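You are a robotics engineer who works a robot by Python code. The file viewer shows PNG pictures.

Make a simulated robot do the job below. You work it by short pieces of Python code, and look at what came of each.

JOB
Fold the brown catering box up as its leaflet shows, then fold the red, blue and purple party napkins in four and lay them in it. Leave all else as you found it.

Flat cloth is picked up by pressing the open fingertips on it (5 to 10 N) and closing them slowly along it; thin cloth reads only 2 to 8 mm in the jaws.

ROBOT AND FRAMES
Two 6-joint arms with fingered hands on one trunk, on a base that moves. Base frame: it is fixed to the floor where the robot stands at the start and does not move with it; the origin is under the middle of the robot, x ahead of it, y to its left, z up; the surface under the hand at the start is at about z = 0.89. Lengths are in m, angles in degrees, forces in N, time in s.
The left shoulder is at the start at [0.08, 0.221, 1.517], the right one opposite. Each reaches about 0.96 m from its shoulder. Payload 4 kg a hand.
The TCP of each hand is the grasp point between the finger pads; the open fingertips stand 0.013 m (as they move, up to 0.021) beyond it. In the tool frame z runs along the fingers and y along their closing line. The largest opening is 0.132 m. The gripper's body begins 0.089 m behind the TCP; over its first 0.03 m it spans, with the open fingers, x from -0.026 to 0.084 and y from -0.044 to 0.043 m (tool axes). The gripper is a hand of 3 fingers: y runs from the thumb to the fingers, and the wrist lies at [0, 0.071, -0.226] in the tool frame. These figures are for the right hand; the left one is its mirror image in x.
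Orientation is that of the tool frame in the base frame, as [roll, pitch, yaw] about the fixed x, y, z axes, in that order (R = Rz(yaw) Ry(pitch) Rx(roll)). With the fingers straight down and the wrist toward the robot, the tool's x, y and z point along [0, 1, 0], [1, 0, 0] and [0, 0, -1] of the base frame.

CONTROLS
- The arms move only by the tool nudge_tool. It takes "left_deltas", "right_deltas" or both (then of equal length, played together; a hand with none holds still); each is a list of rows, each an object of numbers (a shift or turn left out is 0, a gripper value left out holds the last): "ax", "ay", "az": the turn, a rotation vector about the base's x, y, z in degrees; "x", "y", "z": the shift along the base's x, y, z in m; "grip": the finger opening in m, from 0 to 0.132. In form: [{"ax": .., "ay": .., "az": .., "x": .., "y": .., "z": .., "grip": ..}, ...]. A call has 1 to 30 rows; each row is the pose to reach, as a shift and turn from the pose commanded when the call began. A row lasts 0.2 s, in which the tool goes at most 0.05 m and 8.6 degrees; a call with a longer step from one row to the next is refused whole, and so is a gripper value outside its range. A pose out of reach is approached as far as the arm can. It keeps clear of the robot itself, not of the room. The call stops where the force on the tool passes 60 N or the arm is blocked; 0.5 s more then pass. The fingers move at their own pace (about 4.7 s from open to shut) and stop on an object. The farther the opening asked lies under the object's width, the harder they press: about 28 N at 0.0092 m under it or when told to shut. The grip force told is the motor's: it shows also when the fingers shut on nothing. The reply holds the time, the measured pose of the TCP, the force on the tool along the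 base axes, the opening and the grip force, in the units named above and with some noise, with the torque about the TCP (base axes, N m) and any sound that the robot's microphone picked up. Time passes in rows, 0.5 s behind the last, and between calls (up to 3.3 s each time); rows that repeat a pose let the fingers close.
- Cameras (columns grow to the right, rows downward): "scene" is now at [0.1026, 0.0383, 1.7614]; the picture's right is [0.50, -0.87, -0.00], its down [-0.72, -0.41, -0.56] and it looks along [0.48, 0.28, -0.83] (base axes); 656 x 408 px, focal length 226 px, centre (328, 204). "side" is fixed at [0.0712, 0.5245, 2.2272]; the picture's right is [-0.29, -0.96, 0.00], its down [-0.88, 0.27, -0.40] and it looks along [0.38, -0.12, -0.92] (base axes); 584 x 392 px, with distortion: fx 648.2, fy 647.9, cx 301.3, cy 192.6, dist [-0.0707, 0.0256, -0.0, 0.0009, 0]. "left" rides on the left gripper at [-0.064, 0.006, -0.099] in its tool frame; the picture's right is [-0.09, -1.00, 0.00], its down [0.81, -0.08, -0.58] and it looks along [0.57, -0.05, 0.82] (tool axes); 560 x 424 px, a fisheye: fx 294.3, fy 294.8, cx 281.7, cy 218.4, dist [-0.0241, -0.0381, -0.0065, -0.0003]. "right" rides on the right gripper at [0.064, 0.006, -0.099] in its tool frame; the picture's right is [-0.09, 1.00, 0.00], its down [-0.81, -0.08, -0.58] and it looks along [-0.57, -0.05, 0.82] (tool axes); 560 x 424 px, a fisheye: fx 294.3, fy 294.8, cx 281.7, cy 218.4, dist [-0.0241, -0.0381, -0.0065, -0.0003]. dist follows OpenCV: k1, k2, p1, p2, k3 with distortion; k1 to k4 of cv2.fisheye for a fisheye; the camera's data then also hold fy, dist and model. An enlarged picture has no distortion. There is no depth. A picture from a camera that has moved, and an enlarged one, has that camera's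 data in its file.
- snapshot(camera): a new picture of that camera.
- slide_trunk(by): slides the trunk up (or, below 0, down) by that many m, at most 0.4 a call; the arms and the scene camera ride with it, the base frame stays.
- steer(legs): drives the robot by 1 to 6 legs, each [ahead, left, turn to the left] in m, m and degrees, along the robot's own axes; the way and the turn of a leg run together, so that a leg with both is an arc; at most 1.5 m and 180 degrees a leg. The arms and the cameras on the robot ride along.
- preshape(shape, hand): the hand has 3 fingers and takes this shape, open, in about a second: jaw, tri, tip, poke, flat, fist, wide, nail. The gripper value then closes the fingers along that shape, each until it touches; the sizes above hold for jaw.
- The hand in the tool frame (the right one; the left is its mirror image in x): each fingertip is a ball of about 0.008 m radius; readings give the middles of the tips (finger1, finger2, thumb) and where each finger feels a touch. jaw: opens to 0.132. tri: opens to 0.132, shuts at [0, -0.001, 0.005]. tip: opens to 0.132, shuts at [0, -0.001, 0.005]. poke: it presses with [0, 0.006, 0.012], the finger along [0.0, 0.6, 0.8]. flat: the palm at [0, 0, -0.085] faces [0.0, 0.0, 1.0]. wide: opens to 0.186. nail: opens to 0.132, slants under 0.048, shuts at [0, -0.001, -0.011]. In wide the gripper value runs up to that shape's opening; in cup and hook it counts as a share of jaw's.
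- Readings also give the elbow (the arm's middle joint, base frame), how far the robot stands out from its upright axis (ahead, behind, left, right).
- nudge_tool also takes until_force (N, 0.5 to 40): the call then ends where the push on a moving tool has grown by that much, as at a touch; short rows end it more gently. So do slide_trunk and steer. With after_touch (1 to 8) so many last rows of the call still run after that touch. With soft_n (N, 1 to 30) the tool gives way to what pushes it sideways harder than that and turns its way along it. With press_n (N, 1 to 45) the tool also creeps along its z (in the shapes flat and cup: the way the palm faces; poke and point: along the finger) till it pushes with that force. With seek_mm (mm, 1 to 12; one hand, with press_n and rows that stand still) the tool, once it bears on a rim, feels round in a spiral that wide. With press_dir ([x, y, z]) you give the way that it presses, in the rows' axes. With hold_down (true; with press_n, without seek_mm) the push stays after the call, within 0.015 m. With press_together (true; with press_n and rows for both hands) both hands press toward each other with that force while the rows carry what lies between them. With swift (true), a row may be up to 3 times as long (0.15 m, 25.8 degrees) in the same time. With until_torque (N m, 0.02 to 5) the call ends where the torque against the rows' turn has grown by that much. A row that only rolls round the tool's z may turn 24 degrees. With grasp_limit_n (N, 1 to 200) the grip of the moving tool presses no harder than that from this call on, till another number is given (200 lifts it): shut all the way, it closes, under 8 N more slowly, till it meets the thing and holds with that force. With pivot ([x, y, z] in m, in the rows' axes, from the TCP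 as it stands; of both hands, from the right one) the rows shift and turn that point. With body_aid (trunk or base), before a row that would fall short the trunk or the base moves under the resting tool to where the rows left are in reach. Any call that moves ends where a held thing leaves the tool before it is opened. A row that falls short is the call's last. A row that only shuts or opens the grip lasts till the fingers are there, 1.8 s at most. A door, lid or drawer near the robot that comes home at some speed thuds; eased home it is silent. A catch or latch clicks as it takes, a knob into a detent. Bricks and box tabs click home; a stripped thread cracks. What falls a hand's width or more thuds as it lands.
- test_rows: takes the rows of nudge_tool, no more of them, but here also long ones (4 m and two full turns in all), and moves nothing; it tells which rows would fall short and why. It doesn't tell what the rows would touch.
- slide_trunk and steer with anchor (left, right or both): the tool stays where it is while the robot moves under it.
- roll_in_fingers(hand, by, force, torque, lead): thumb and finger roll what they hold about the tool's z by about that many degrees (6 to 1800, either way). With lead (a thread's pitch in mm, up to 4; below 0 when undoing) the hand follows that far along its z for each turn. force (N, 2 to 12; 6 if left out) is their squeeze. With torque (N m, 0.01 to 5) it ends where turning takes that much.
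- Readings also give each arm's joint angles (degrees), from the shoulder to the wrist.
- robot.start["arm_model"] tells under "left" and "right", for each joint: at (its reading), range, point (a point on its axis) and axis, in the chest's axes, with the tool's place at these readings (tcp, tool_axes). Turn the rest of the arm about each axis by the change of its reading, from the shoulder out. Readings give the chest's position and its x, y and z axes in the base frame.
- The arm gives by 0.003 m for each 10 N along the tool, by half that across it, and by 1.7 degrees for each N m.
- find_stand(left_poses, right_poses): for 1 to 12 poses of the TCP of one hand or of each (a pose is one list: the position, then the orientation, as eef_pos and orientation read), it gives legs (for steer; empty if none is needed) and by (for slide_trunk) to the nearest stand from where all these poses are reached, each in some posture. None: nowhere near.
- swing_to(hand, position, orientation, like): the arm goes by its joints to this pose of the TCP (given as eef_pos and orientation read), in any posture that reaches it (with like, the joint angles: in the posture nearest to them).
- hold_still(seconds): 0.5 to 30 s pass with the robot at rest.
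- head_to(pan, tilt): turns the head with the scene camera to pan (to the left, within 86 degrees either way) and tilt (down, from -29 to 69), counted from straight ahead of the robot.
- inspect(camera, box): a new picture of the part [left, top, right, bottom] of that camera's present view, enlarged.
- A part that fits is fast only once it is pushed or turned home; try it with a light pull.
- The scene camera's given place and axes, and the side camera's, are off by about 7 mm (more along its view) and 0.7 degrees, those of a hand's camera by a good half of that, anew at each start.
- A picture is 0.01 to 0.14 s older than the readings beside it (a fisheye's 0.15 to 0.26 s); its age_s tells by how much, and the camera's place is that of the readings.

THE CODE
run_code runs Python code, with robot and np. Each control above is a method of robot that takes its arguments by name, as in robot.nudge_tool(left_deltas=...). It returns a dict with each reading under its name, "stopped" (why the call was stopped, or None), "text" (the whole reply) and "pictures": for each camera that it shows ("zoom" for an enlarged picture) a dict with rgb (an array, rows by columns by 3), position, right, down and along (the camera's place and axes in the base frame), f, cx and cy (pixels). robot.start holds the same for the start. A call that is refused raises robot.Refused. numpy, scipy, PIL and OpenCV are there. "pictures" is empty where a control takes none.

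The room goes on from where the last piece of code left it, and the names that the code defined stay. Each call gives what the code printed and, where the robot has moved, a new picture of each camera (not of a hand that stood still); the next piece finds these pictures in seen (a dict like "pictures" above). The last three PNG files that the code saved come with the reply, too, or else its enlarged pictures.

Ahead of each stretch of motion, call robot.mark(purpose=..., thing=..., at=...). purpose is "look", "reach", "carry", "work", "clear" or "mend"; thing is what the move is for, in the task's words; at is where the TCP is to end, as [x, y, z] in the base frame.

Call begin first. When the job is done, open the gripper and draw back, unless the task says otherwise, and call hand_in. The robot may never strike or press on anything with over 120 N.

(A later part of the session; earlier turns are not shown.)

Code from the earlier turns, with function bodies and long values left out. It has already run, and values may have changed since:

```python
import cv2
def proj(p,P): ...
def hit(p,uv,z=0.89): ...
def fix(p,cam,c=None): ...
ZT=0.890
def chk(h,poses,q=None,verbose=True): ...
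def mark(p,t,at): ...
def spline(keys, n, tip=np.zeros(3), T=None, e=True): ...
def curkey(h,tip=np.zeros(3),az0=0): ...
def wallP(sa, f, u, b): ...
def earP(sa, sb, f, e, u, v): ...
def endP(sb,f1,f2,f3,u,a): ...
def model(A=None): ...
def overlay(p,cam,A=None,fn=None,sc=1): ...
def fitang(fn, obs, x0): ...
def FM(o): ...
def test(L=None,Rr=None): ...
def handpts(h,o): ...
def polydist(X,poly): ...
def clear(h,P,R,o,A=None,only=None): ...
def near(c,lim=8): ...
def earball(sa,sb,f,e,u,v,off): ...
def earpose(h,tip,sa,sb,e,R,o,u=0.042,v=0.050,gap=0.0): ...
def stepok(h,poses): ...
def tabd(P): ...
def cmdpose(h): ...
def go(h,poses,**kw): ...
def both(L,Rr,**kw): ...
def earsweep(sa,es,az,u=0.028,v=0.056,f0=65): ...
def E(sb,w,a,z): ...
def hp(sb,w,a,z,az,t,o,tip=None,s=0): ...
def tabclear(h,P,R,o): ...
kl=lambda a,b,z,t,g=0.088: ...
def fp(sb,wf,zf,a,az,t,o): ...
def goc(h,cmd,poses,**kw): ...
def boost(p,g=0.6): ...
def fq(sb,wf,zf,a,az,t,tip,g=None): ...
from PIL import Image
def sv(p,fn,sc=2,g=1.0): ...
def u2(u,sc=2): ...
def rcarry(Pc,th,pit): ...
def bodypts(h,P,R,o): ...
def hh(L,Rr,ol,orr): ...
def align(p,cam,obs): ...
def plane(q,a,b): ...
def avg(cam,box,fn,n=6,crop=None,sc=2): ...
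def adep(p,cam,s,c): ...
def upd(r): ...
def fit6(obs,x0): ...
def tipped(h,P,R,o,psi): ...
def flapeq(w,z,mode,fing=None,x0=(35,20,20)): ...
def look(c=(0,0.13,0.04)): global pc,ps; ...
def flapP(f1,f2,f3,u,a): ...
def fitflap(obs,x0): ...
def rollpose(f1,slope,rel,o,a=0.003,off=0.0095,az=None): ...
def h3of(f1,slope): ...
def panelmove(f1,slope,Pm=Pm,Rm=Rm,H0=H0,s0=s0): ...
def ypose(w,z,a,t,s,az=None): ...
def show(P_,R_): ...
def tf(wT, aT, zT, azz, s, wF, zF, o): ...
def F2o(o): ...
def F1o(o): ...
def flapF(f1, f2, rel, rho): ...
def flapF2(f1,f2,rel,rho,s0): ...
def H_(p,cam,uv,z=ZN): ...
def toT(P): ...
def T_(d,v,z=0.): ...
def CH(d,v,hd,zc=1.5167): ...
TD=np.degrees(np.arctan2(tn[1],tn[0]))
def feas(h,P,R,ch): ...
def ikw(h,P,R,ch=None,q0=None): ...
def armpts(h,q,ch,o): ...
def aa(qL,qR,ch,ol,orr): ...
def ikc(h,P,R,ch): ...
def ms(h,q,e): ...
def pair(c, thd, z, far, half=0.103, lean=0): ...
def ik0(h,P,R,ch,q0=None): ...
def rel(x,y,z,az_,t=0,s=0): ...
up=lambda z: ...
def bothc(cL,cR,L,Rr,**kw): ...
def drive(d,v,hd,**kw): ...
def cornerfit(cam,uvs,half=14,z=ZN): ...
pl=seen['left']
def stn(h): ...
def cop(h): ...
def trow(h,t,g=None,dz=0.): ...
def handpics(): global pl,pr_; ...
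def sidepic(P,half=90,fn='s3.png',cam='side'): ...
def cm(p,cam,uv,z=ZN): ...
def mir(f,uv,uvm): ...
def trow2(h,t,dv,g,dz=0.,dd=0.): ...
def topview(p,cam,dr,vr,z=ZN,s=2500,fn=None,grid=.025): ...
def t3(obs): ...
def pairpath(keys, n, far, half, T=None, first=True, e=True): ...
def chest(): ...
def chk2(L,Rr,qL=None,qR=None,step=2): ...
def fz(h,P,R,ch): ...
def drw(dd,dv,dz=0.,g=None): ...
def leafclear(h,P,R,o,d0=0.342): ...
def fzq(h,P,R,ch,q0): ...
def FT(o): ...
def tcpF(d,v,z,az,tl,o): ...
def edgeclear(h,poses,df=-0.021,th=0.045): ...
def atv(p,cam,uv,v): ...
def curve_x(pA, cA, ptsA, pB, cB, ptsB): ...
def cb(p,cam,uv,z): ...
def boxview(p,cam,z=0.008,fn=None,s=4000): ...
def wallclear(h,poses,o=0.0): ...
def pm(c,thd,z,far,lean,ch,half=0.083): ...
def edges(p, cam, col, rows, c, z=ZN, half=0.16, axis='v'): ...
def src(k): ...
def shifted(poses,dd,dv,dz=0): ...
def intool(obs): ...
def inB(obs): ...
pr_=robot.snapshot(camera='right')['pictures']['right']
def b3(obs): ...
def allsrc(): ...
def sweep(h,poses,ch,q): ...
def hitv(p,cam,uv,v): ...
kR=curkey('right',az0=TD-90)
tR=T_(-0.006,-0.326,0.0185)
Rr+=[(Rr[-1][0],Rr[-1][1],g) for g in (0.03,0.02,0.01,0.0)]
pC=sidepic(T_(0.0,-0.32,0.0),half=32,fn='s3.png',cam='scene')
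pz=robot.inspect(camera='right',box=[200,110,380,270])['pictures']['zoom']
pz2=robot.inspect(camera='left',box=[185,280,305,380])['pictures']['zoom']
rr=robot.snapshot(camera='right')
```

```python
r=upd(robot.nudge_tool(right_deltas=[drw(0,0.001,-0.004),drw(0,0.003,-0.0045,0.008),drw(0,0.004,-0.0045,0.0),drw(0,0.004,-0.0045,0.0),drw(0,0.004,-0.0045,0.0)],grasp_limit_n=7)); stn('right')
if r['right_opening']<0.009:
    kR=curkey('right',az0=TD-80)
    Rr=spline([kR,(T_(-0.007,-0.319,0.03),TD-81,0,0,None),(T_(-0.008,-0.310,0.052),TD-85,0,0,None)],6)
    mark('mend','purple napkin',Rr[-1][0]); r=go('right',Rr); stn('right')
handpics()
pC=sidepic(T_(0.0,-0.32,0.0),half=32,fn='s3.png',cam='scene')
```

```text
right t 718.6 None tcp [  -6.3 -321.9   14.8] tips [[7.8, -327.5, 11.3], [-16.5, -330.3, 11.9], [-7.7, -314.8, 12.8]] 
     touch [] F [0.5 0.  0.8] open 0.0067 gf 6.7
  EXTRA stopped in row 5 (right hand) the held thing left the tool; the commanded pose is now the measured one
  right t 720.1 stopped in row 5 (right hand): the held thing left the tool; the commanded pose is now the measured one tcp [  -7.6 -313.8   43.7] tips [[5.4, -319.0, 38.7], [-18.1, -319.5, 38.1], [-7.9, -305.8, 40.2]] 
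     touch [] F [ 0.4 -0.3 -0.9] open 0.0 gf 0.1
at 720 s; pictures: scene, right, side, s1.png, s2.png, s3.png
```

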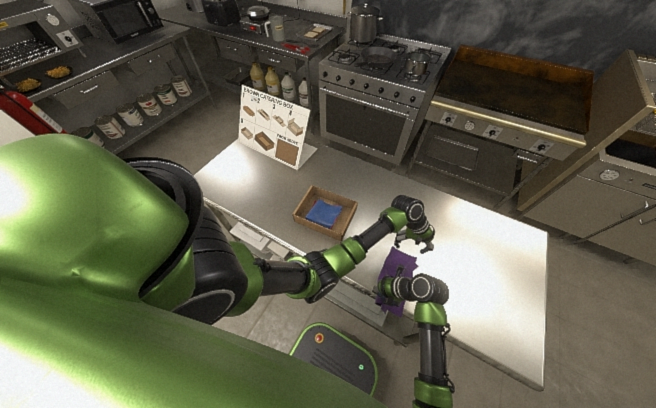

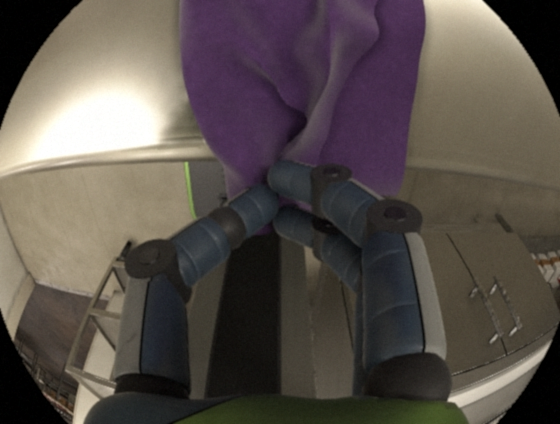

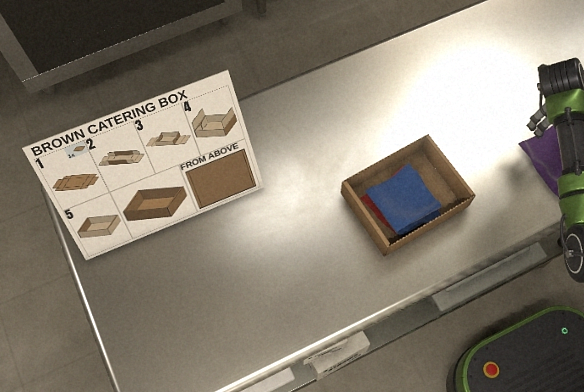

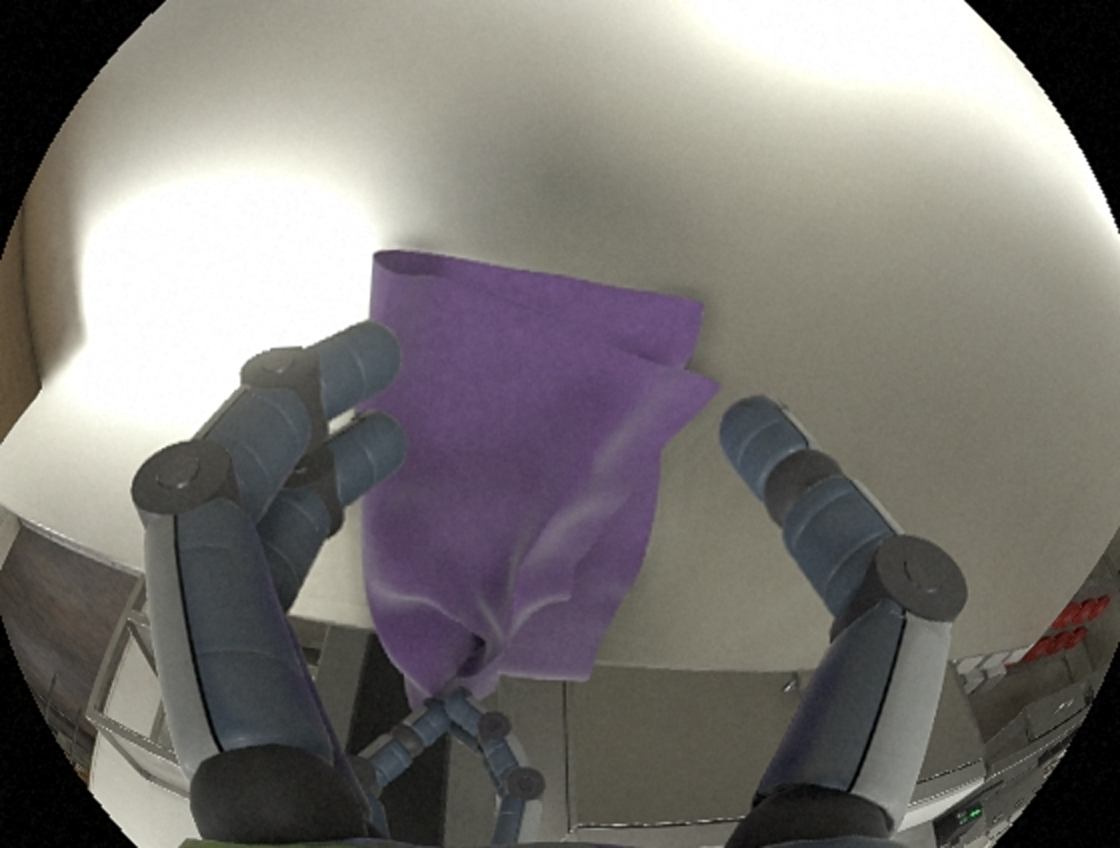

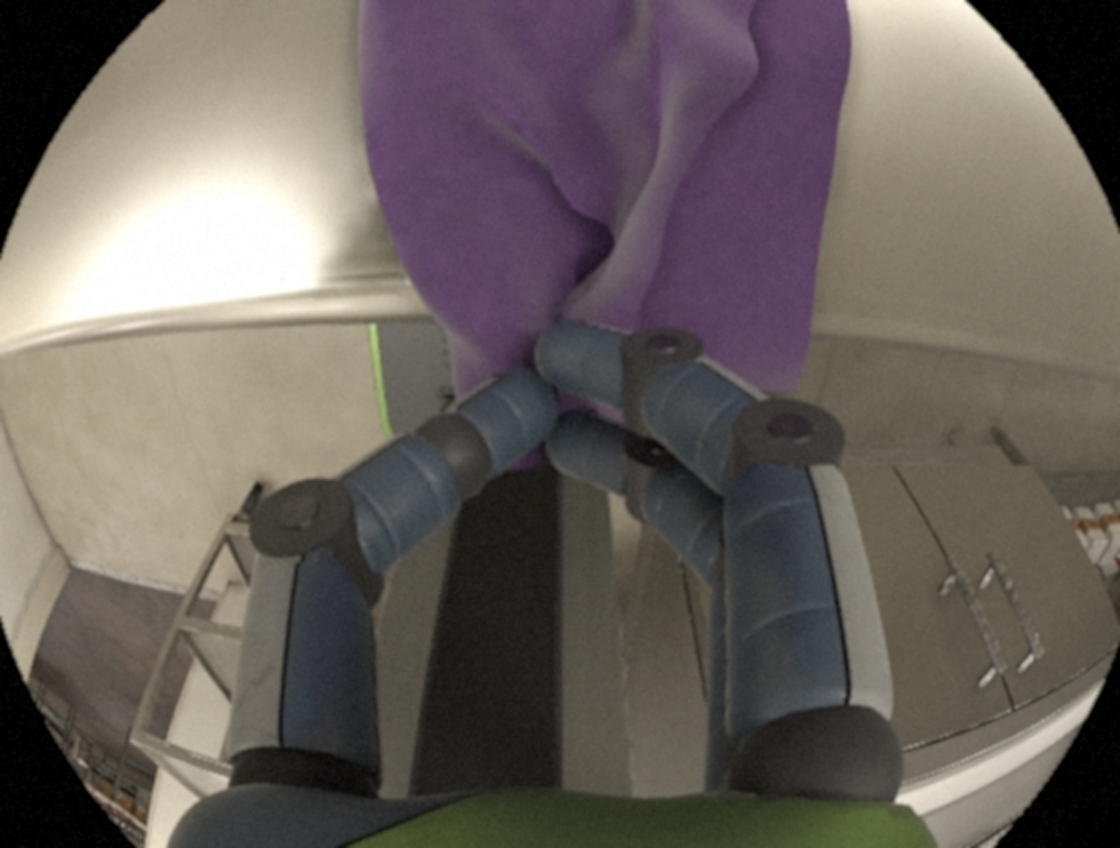

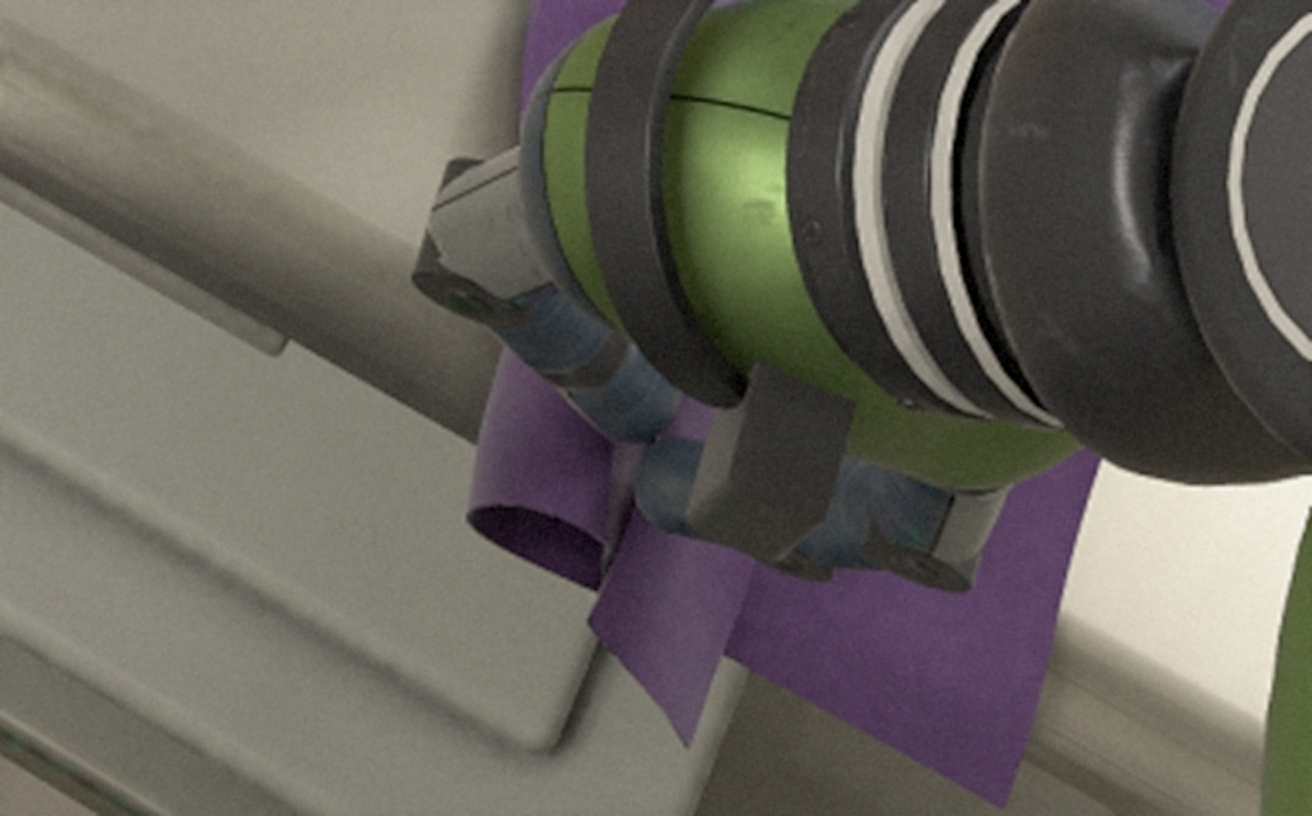

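```python
pz=robot.inspect(camera='right',box=[190,90,390,270])['pictures']['zoom']
Image.fromarray(cv2.resize(boost(pz,0.5),None,fx=2,fy=2,interpolation=cv2.INTER_CUBIC)).save('s1.png')
pz2=robot.inspect(camera='left',box=[175,280,305,385])['pictures']['zoom']
Image.fromarray(cv2.resize(boost(pz2,0.5),None,fx=2,fy=2,interpolation=cv2.INTER_CUBIC)).save('s2.png')
pC2=sidepic(T_(-0.015,-0.33,0.01),half=20,fn='s3.png',cam='scene')
```

```text
at 720 s; pictures: s1.png, s2.png, s3.png
```

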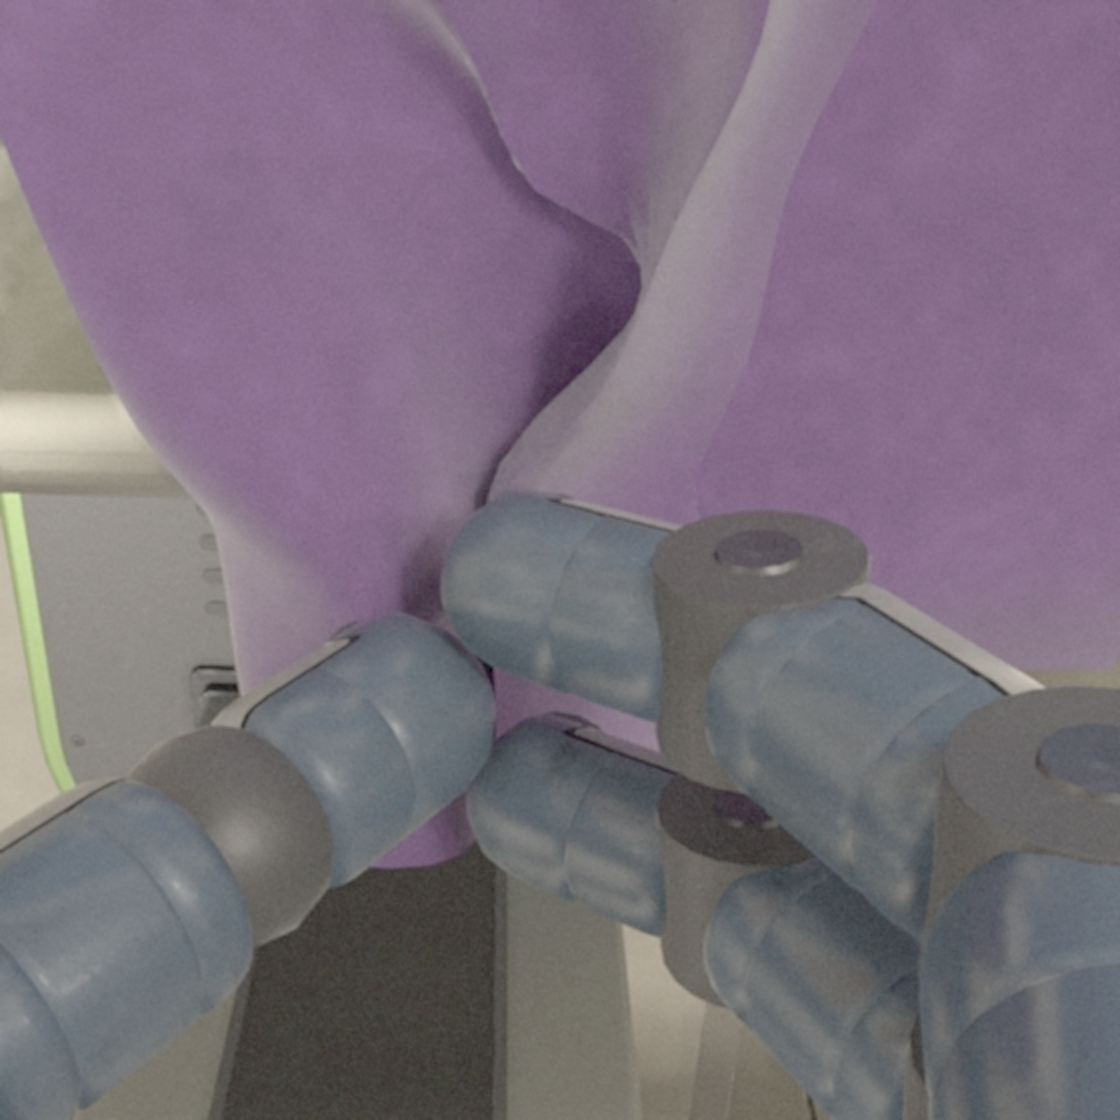

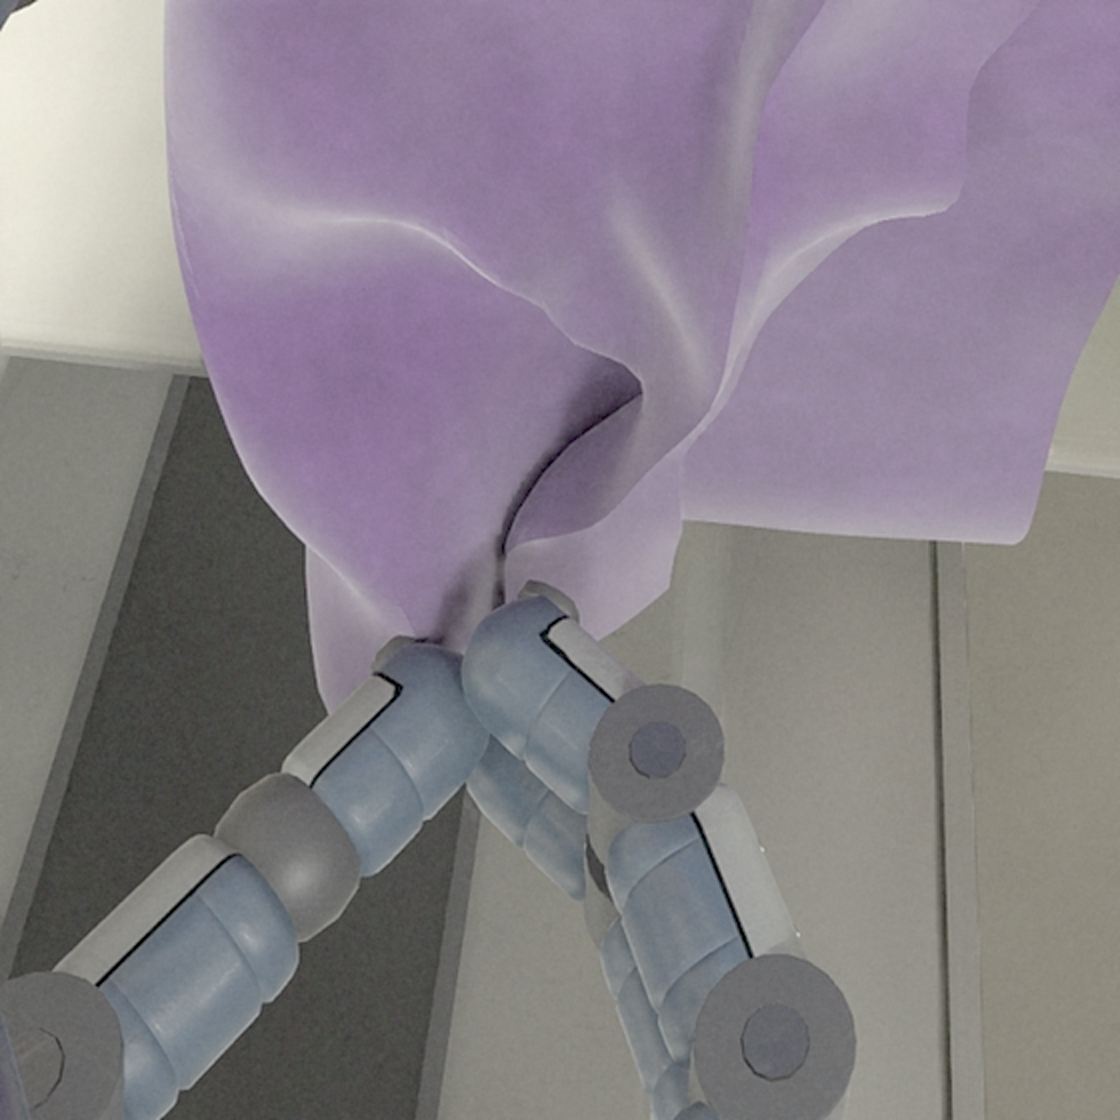

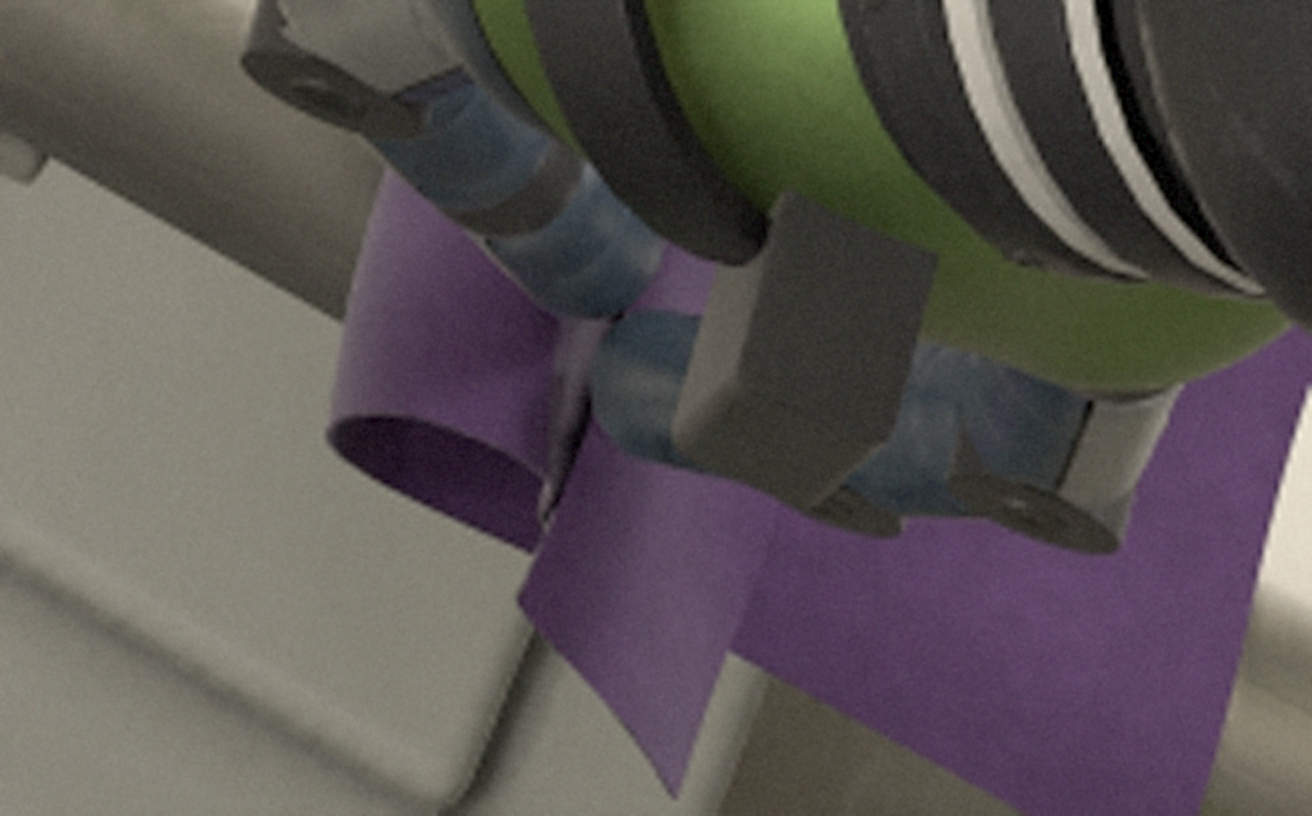

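```python
kR=curkey('right',az0=TD-80)
Rr=spline([kR,(T_(-0.014,-0.318,0.056),TD-86,0,0,None),(T_(-0.020,-0.322,0.068),TD-90,0,0,None)],6)
mark('mend','purple napkin',Rr[-1][0]); r=go('right',Rr); stn('right')
handpics()
pC=sidepic(T_(0.04,-0.32,0.02),half=45,fn='s3.png',cam='scene')
```

```text
right t 721.8 None tcp [ -20.2 -322.    67.8] tips [[-7.5, -323.9, 61.5], [-31.3, -323.8, 61.6], [-20.6, -317.0, 64.5]] 
     touch [] F [ 0.6 -0.3 -1. ] open 0.0 gf 7.1
at 725 s; pictures: scene, right, side, s1.png, s2.png, s3.png
```

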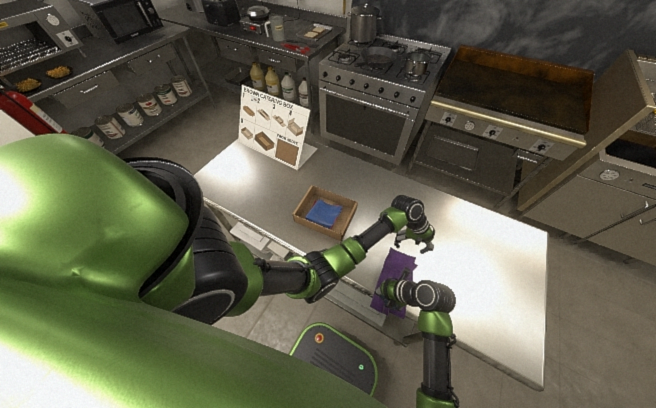

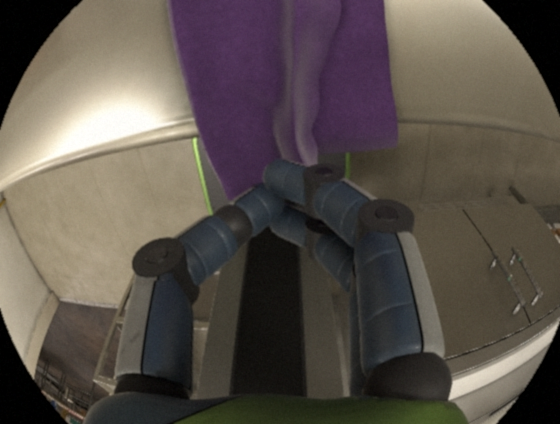

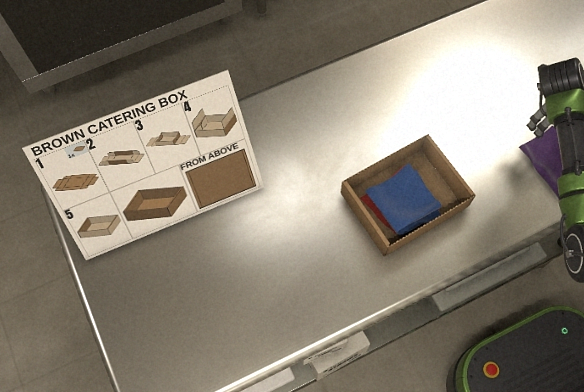

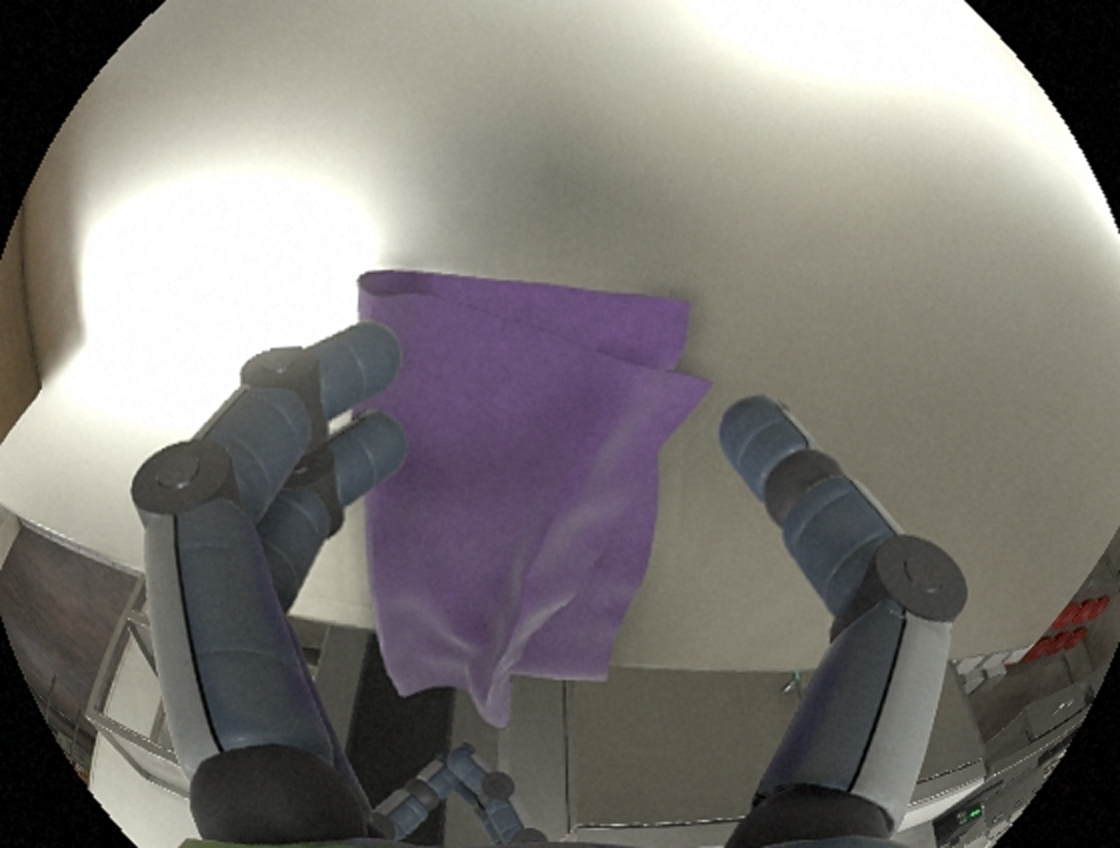

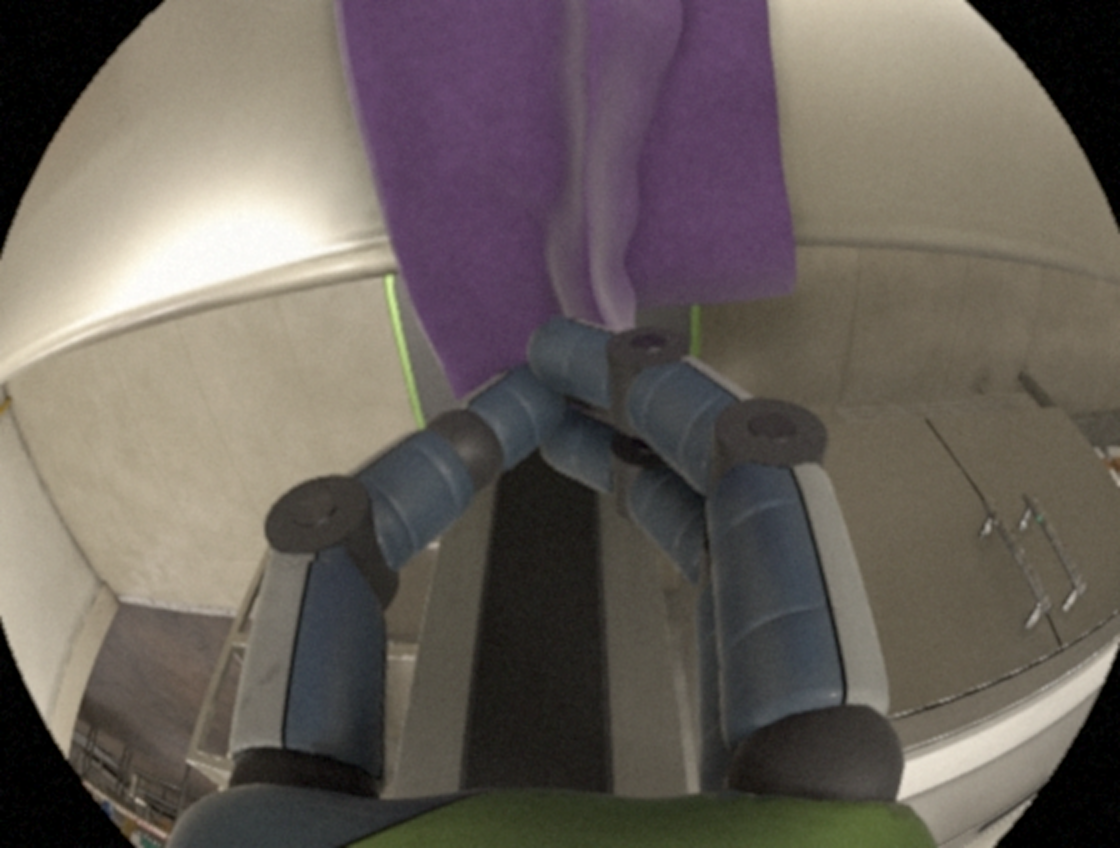

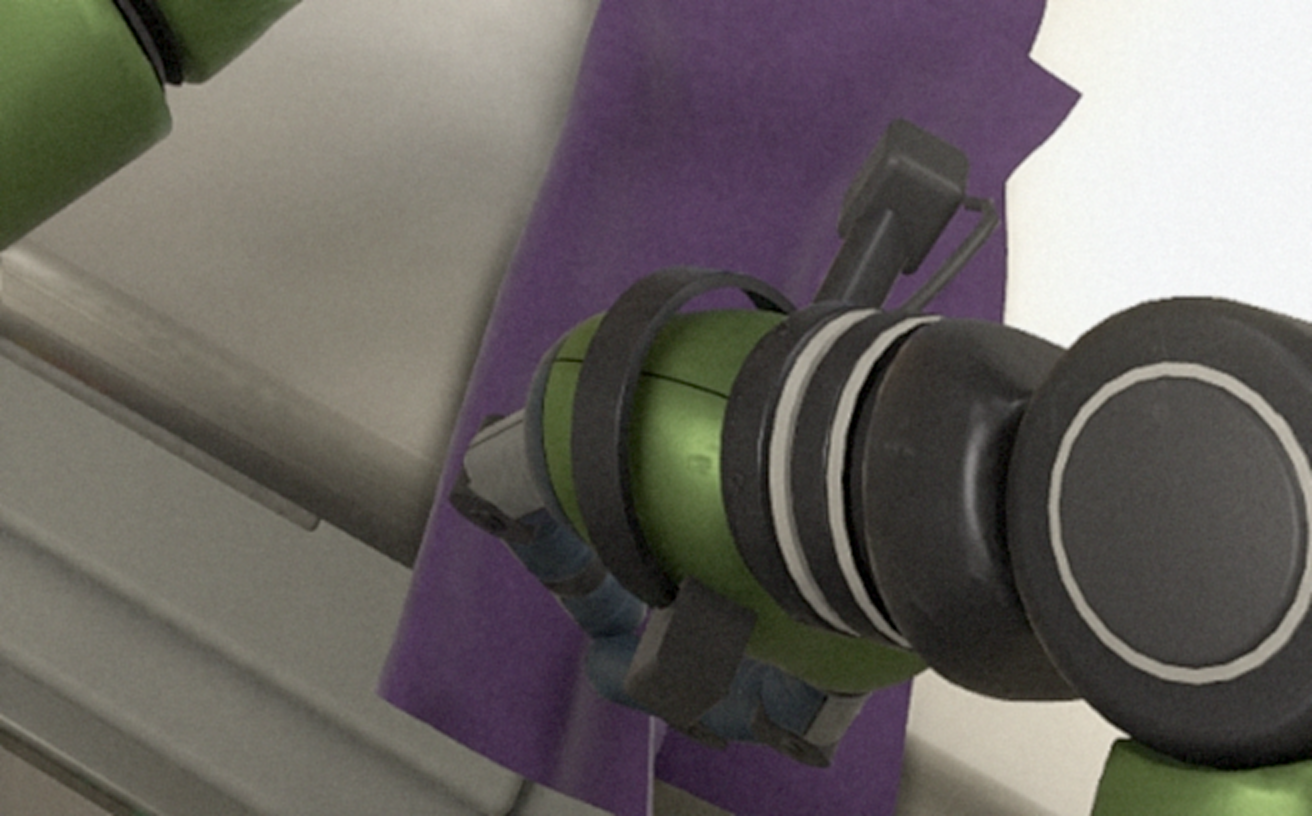

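```python
pz=robot.inspect(camera='right',box=[160,0,410,230])['pictures']['zoom']
Image.fromarray(cv2.resize(boost(pz,0.5),None,fx=2,fy=2,interpolation=cv2.INTER_CUBIC)).save('s1.png')
pz2=robot.inspect(camera='left',box=[150,125,400,375])['pictures']['zoom']
Image.fromarray(cv2.resize(boost(pz2,0.5),None,fx=2,fy=2,interpolation=cv2.INTER_CUBIC)).save('s2.png')
pC=sidepic(T_(-0.02,-0.34,0.0),half=28,fn='s3.png',cam='scene')
print('fold',[cm(pl,'left',uv,ZT+0.007).tolist() for uv in ((358,282),(366,500),(372,580),(383,650))],[cm(pr_,'right',uv,ZT+0.007).tolist() for uv in ((337,10),(360,130),(390,240),(420,320),(458,395))])
print('hem',[cm(pl,'left',uv,ZT+0.002).tolist() for uv in ((689,302),(678,368),(661,445),(652,540),(640,590))],[cm(pr_,'right',uv,ZT+0.002).tolist() for uv in ((768,10),(778,130),(793,240))],'top corner',cm(pl,'left',(712,382),ZT+0.002))
```

```text
fold [[195.2, -262.3], [104.8, -269.2], [55.5, -271.9], [-2.7, -277.1]] [[83.5, -269.6], [41.9, -272.2], [5.8, -275.6], [-21.9, -280.1], [-50.8, -287.6]]
hem [[208.3, -366.8], [184.2, -371.1], [151.9, -375.6], [103.7, -388.4], [70.9, -393.9]] [[72.0, -393.5], [31.8, -394.6], [-4.3, -400.5]] top corner [ 181.8 -384.9]
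at 730 s; pictures: s1.png, s2.png, s3.png
```

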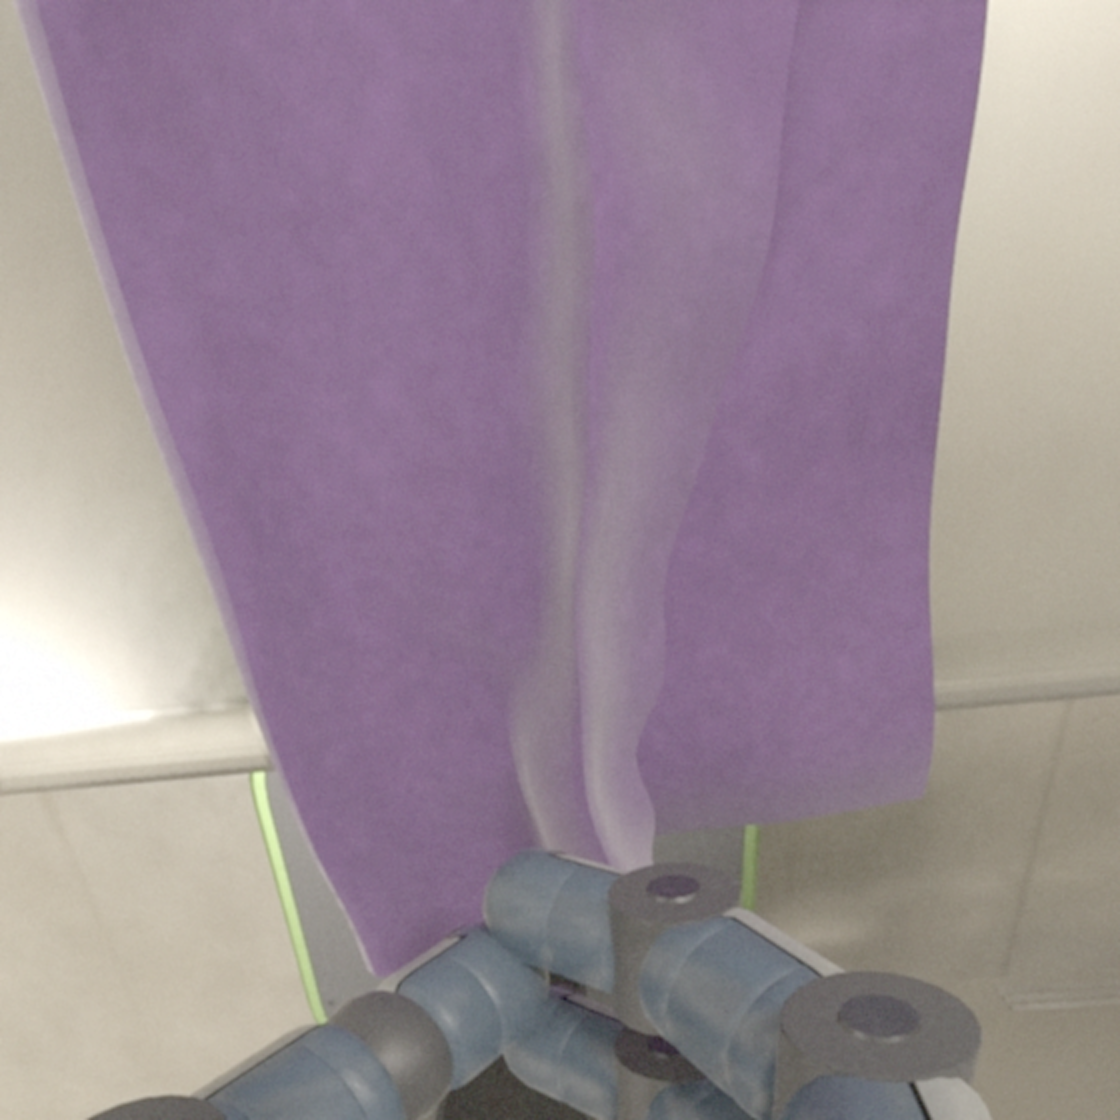

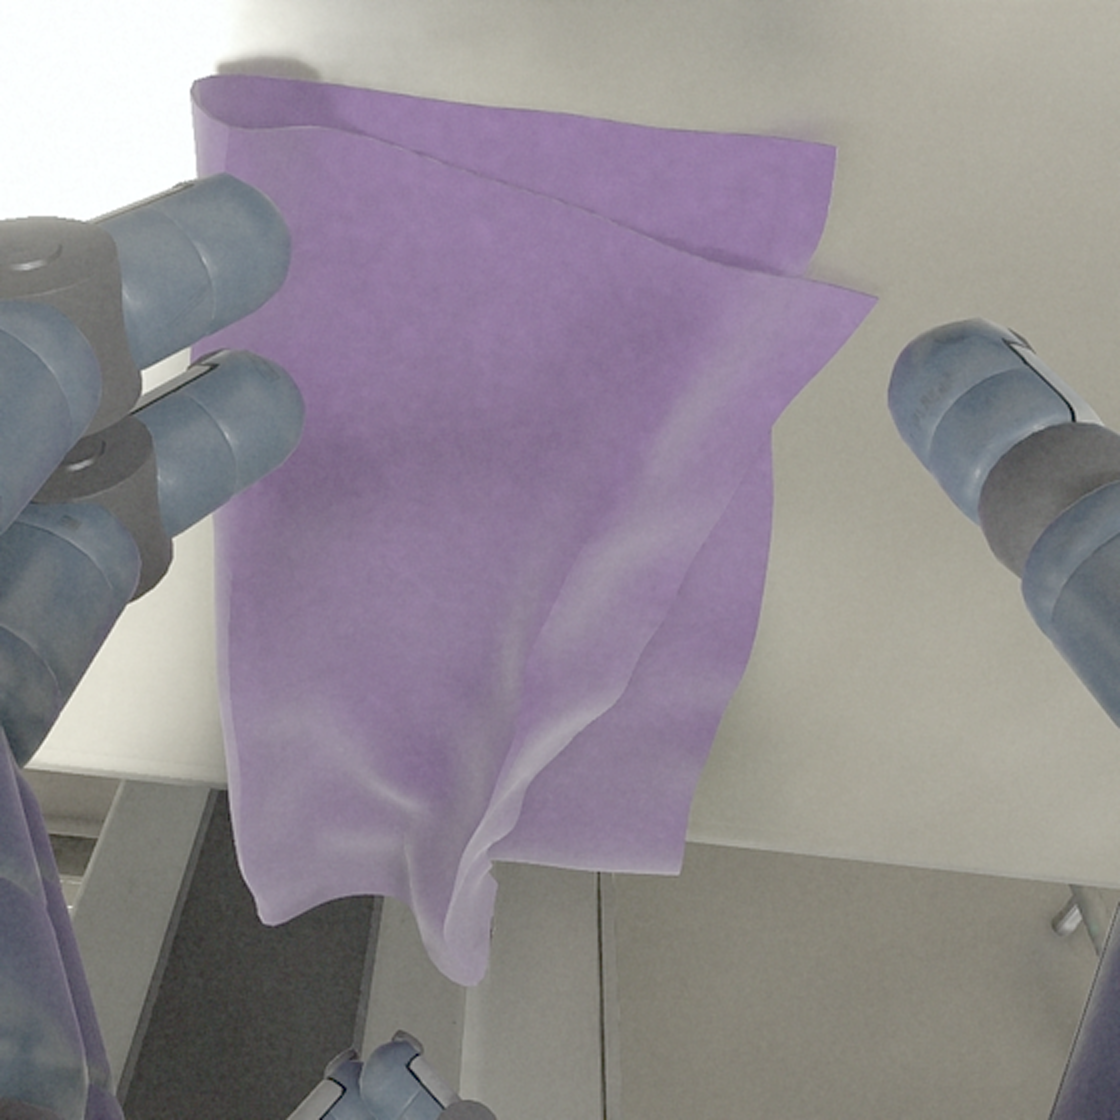

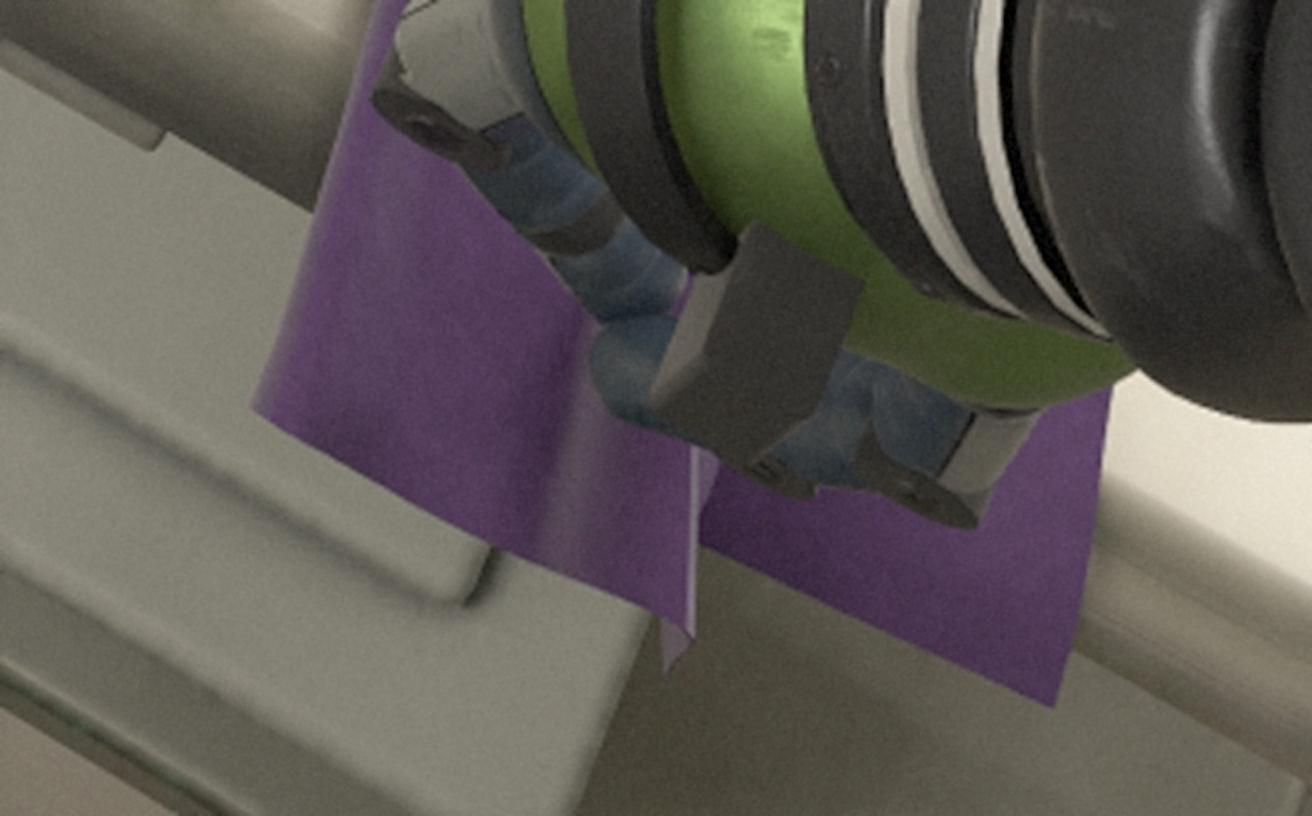

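```python
print('crest end',t3([(pz2,'left',(472,985)),(pC,'scene',(692,634))]))
print('flap corner',t3([(pz2,'left',(496,880)),(pC,'scene',(667,672))]))
print('fold end',t3([(pz2,'left',(268,922)),(pC,'scene',(254,408)),(pz,'right',(378,975))]))
print('bottom corner',[(z,cm(pC,'scene',(1055,707),ZT+z).tolist()) for z in (0,-0.01,-0.02)])
# crest line in the right camera, for several assumed heights, and where that falls in the left camera
for z in (0.012,0.02,0.028):
    pts=[hit(fix(pz,'right'),u2(uv),ZT+z) for uv in ((588,800),(580,650),(585,500),(592,350),(595,200),(585,20))]
    print(z,[(1000*toT(p)).round(0)[:2].tolist() for p in pts],[(2*np.array(proj(fix(pz2,'left'),p))).round(0).tolist() for p in pts])
```

```text
crest end (array([ -51.3, -349.4,   19.3]), [[0.7, -0.1], [-0.5, -1.2]])
flap corner (array([ -50.2, -353.4,  -13.1]), [[-2.5, -0.9], [6.2, 2.1]])
fold end (array([ -53. , -285.8,    5.7]), [[-8.2, -1.9], [21.8, 17.2], [-6.7, -1.2]])
bottom corner [(0, [-28.7, -402.6]), (-0.01, [-26.0, -404.6]), (-0.02, [-23.4, -406.5])]
0.012 [[-15.0, -336.0], [12.0, -336.0], [34.0, -338.0], [53.0, -340.0], [69.0, -341.0], [85.0, -341.0]] [[446.0, 887.0], [462.0, 832.0], [484.0, 782.0], [506.0, 737.0], [524.0, 695.0], [536.0, 647.0]]
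0.02 [[-12.0, -335.0], [14.0, -335.0], [35.0, -337.0], [52.0, -339.0], [68.0, -341.0], [83.0, -340.0]] [[445.0, 909.0], [460.0, 856.0], [482.0, 809.0], [503.0, 766.0], [520.0, 726.0], [532.0, 681.0]]
0.028 [[-9.0, -335.0], [15.0, -335.0], [35.0, -337.0], [52.0, -339.0], [67.0, -340.0], [82.0, -340.0]] [[443.0, 933.0], [458.0, 883.0], [479.0, 838.0], [499.0, 797.0], [516.0, 759.0], [528.0, 716.0]]
at 730 s; pictures: none, as the robot has not moved
```

```python
kR=curkey('right',az0=TD-90); t0=T_(-0.005,-0.342,0.017); t1=T_(-0.005,-0.336,0.0165)
Rr=spline([kR,(t0+up(0.036),TD-85,0,0,0.028),(t0+up(0.02),TD-83,0,0,0.028),(t0,TD-82,0,0,0.028)],10,T=[0,4,7,10])
Rr+=[(t0+(t1-t0)*f,Rr[-1][1],g) for f,g in ((0.2,0.022),(0.4,0.017),(0.6,0.012),(0.8,0.006),(1,0.0),(1,0.0),(1,0.0))]
assert test(None,Rr) and stepok('right',Rr)
mark('mend','purple napkin',t1)
r=go('right',Rr,grasp_limit_n=9); stn('right'); handpics()
pz=robot.inspect(camera='right',box=[190,90,390,280])['pictures']['zoom']
Image.fromarray(cv2.resize(boost(pz,0.5),None,fx=2,fy=2,interpolation=cv2.INTER_CUBIC)).save('s2.png')
pC=sidepic(T_(-0.02,-0.34,0.0),half=28,fn='s3.png',cam='scene')
```

```text
right max step [0.009 1.309] 17
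  right t 736.4 None tcp [  -4.5 -336.2   17.6] tips [[8.0, -341.1, 11.6], [-15.7, -344.4, 10.6], [-5.7, -329.2, 11.2]] 
     touch [] F [ 0.2 -0.9  3.1] open 0.0 gf 8.0
at 737 s; pictures: scene, right, side, s1.png, s2.png, s3.png
```

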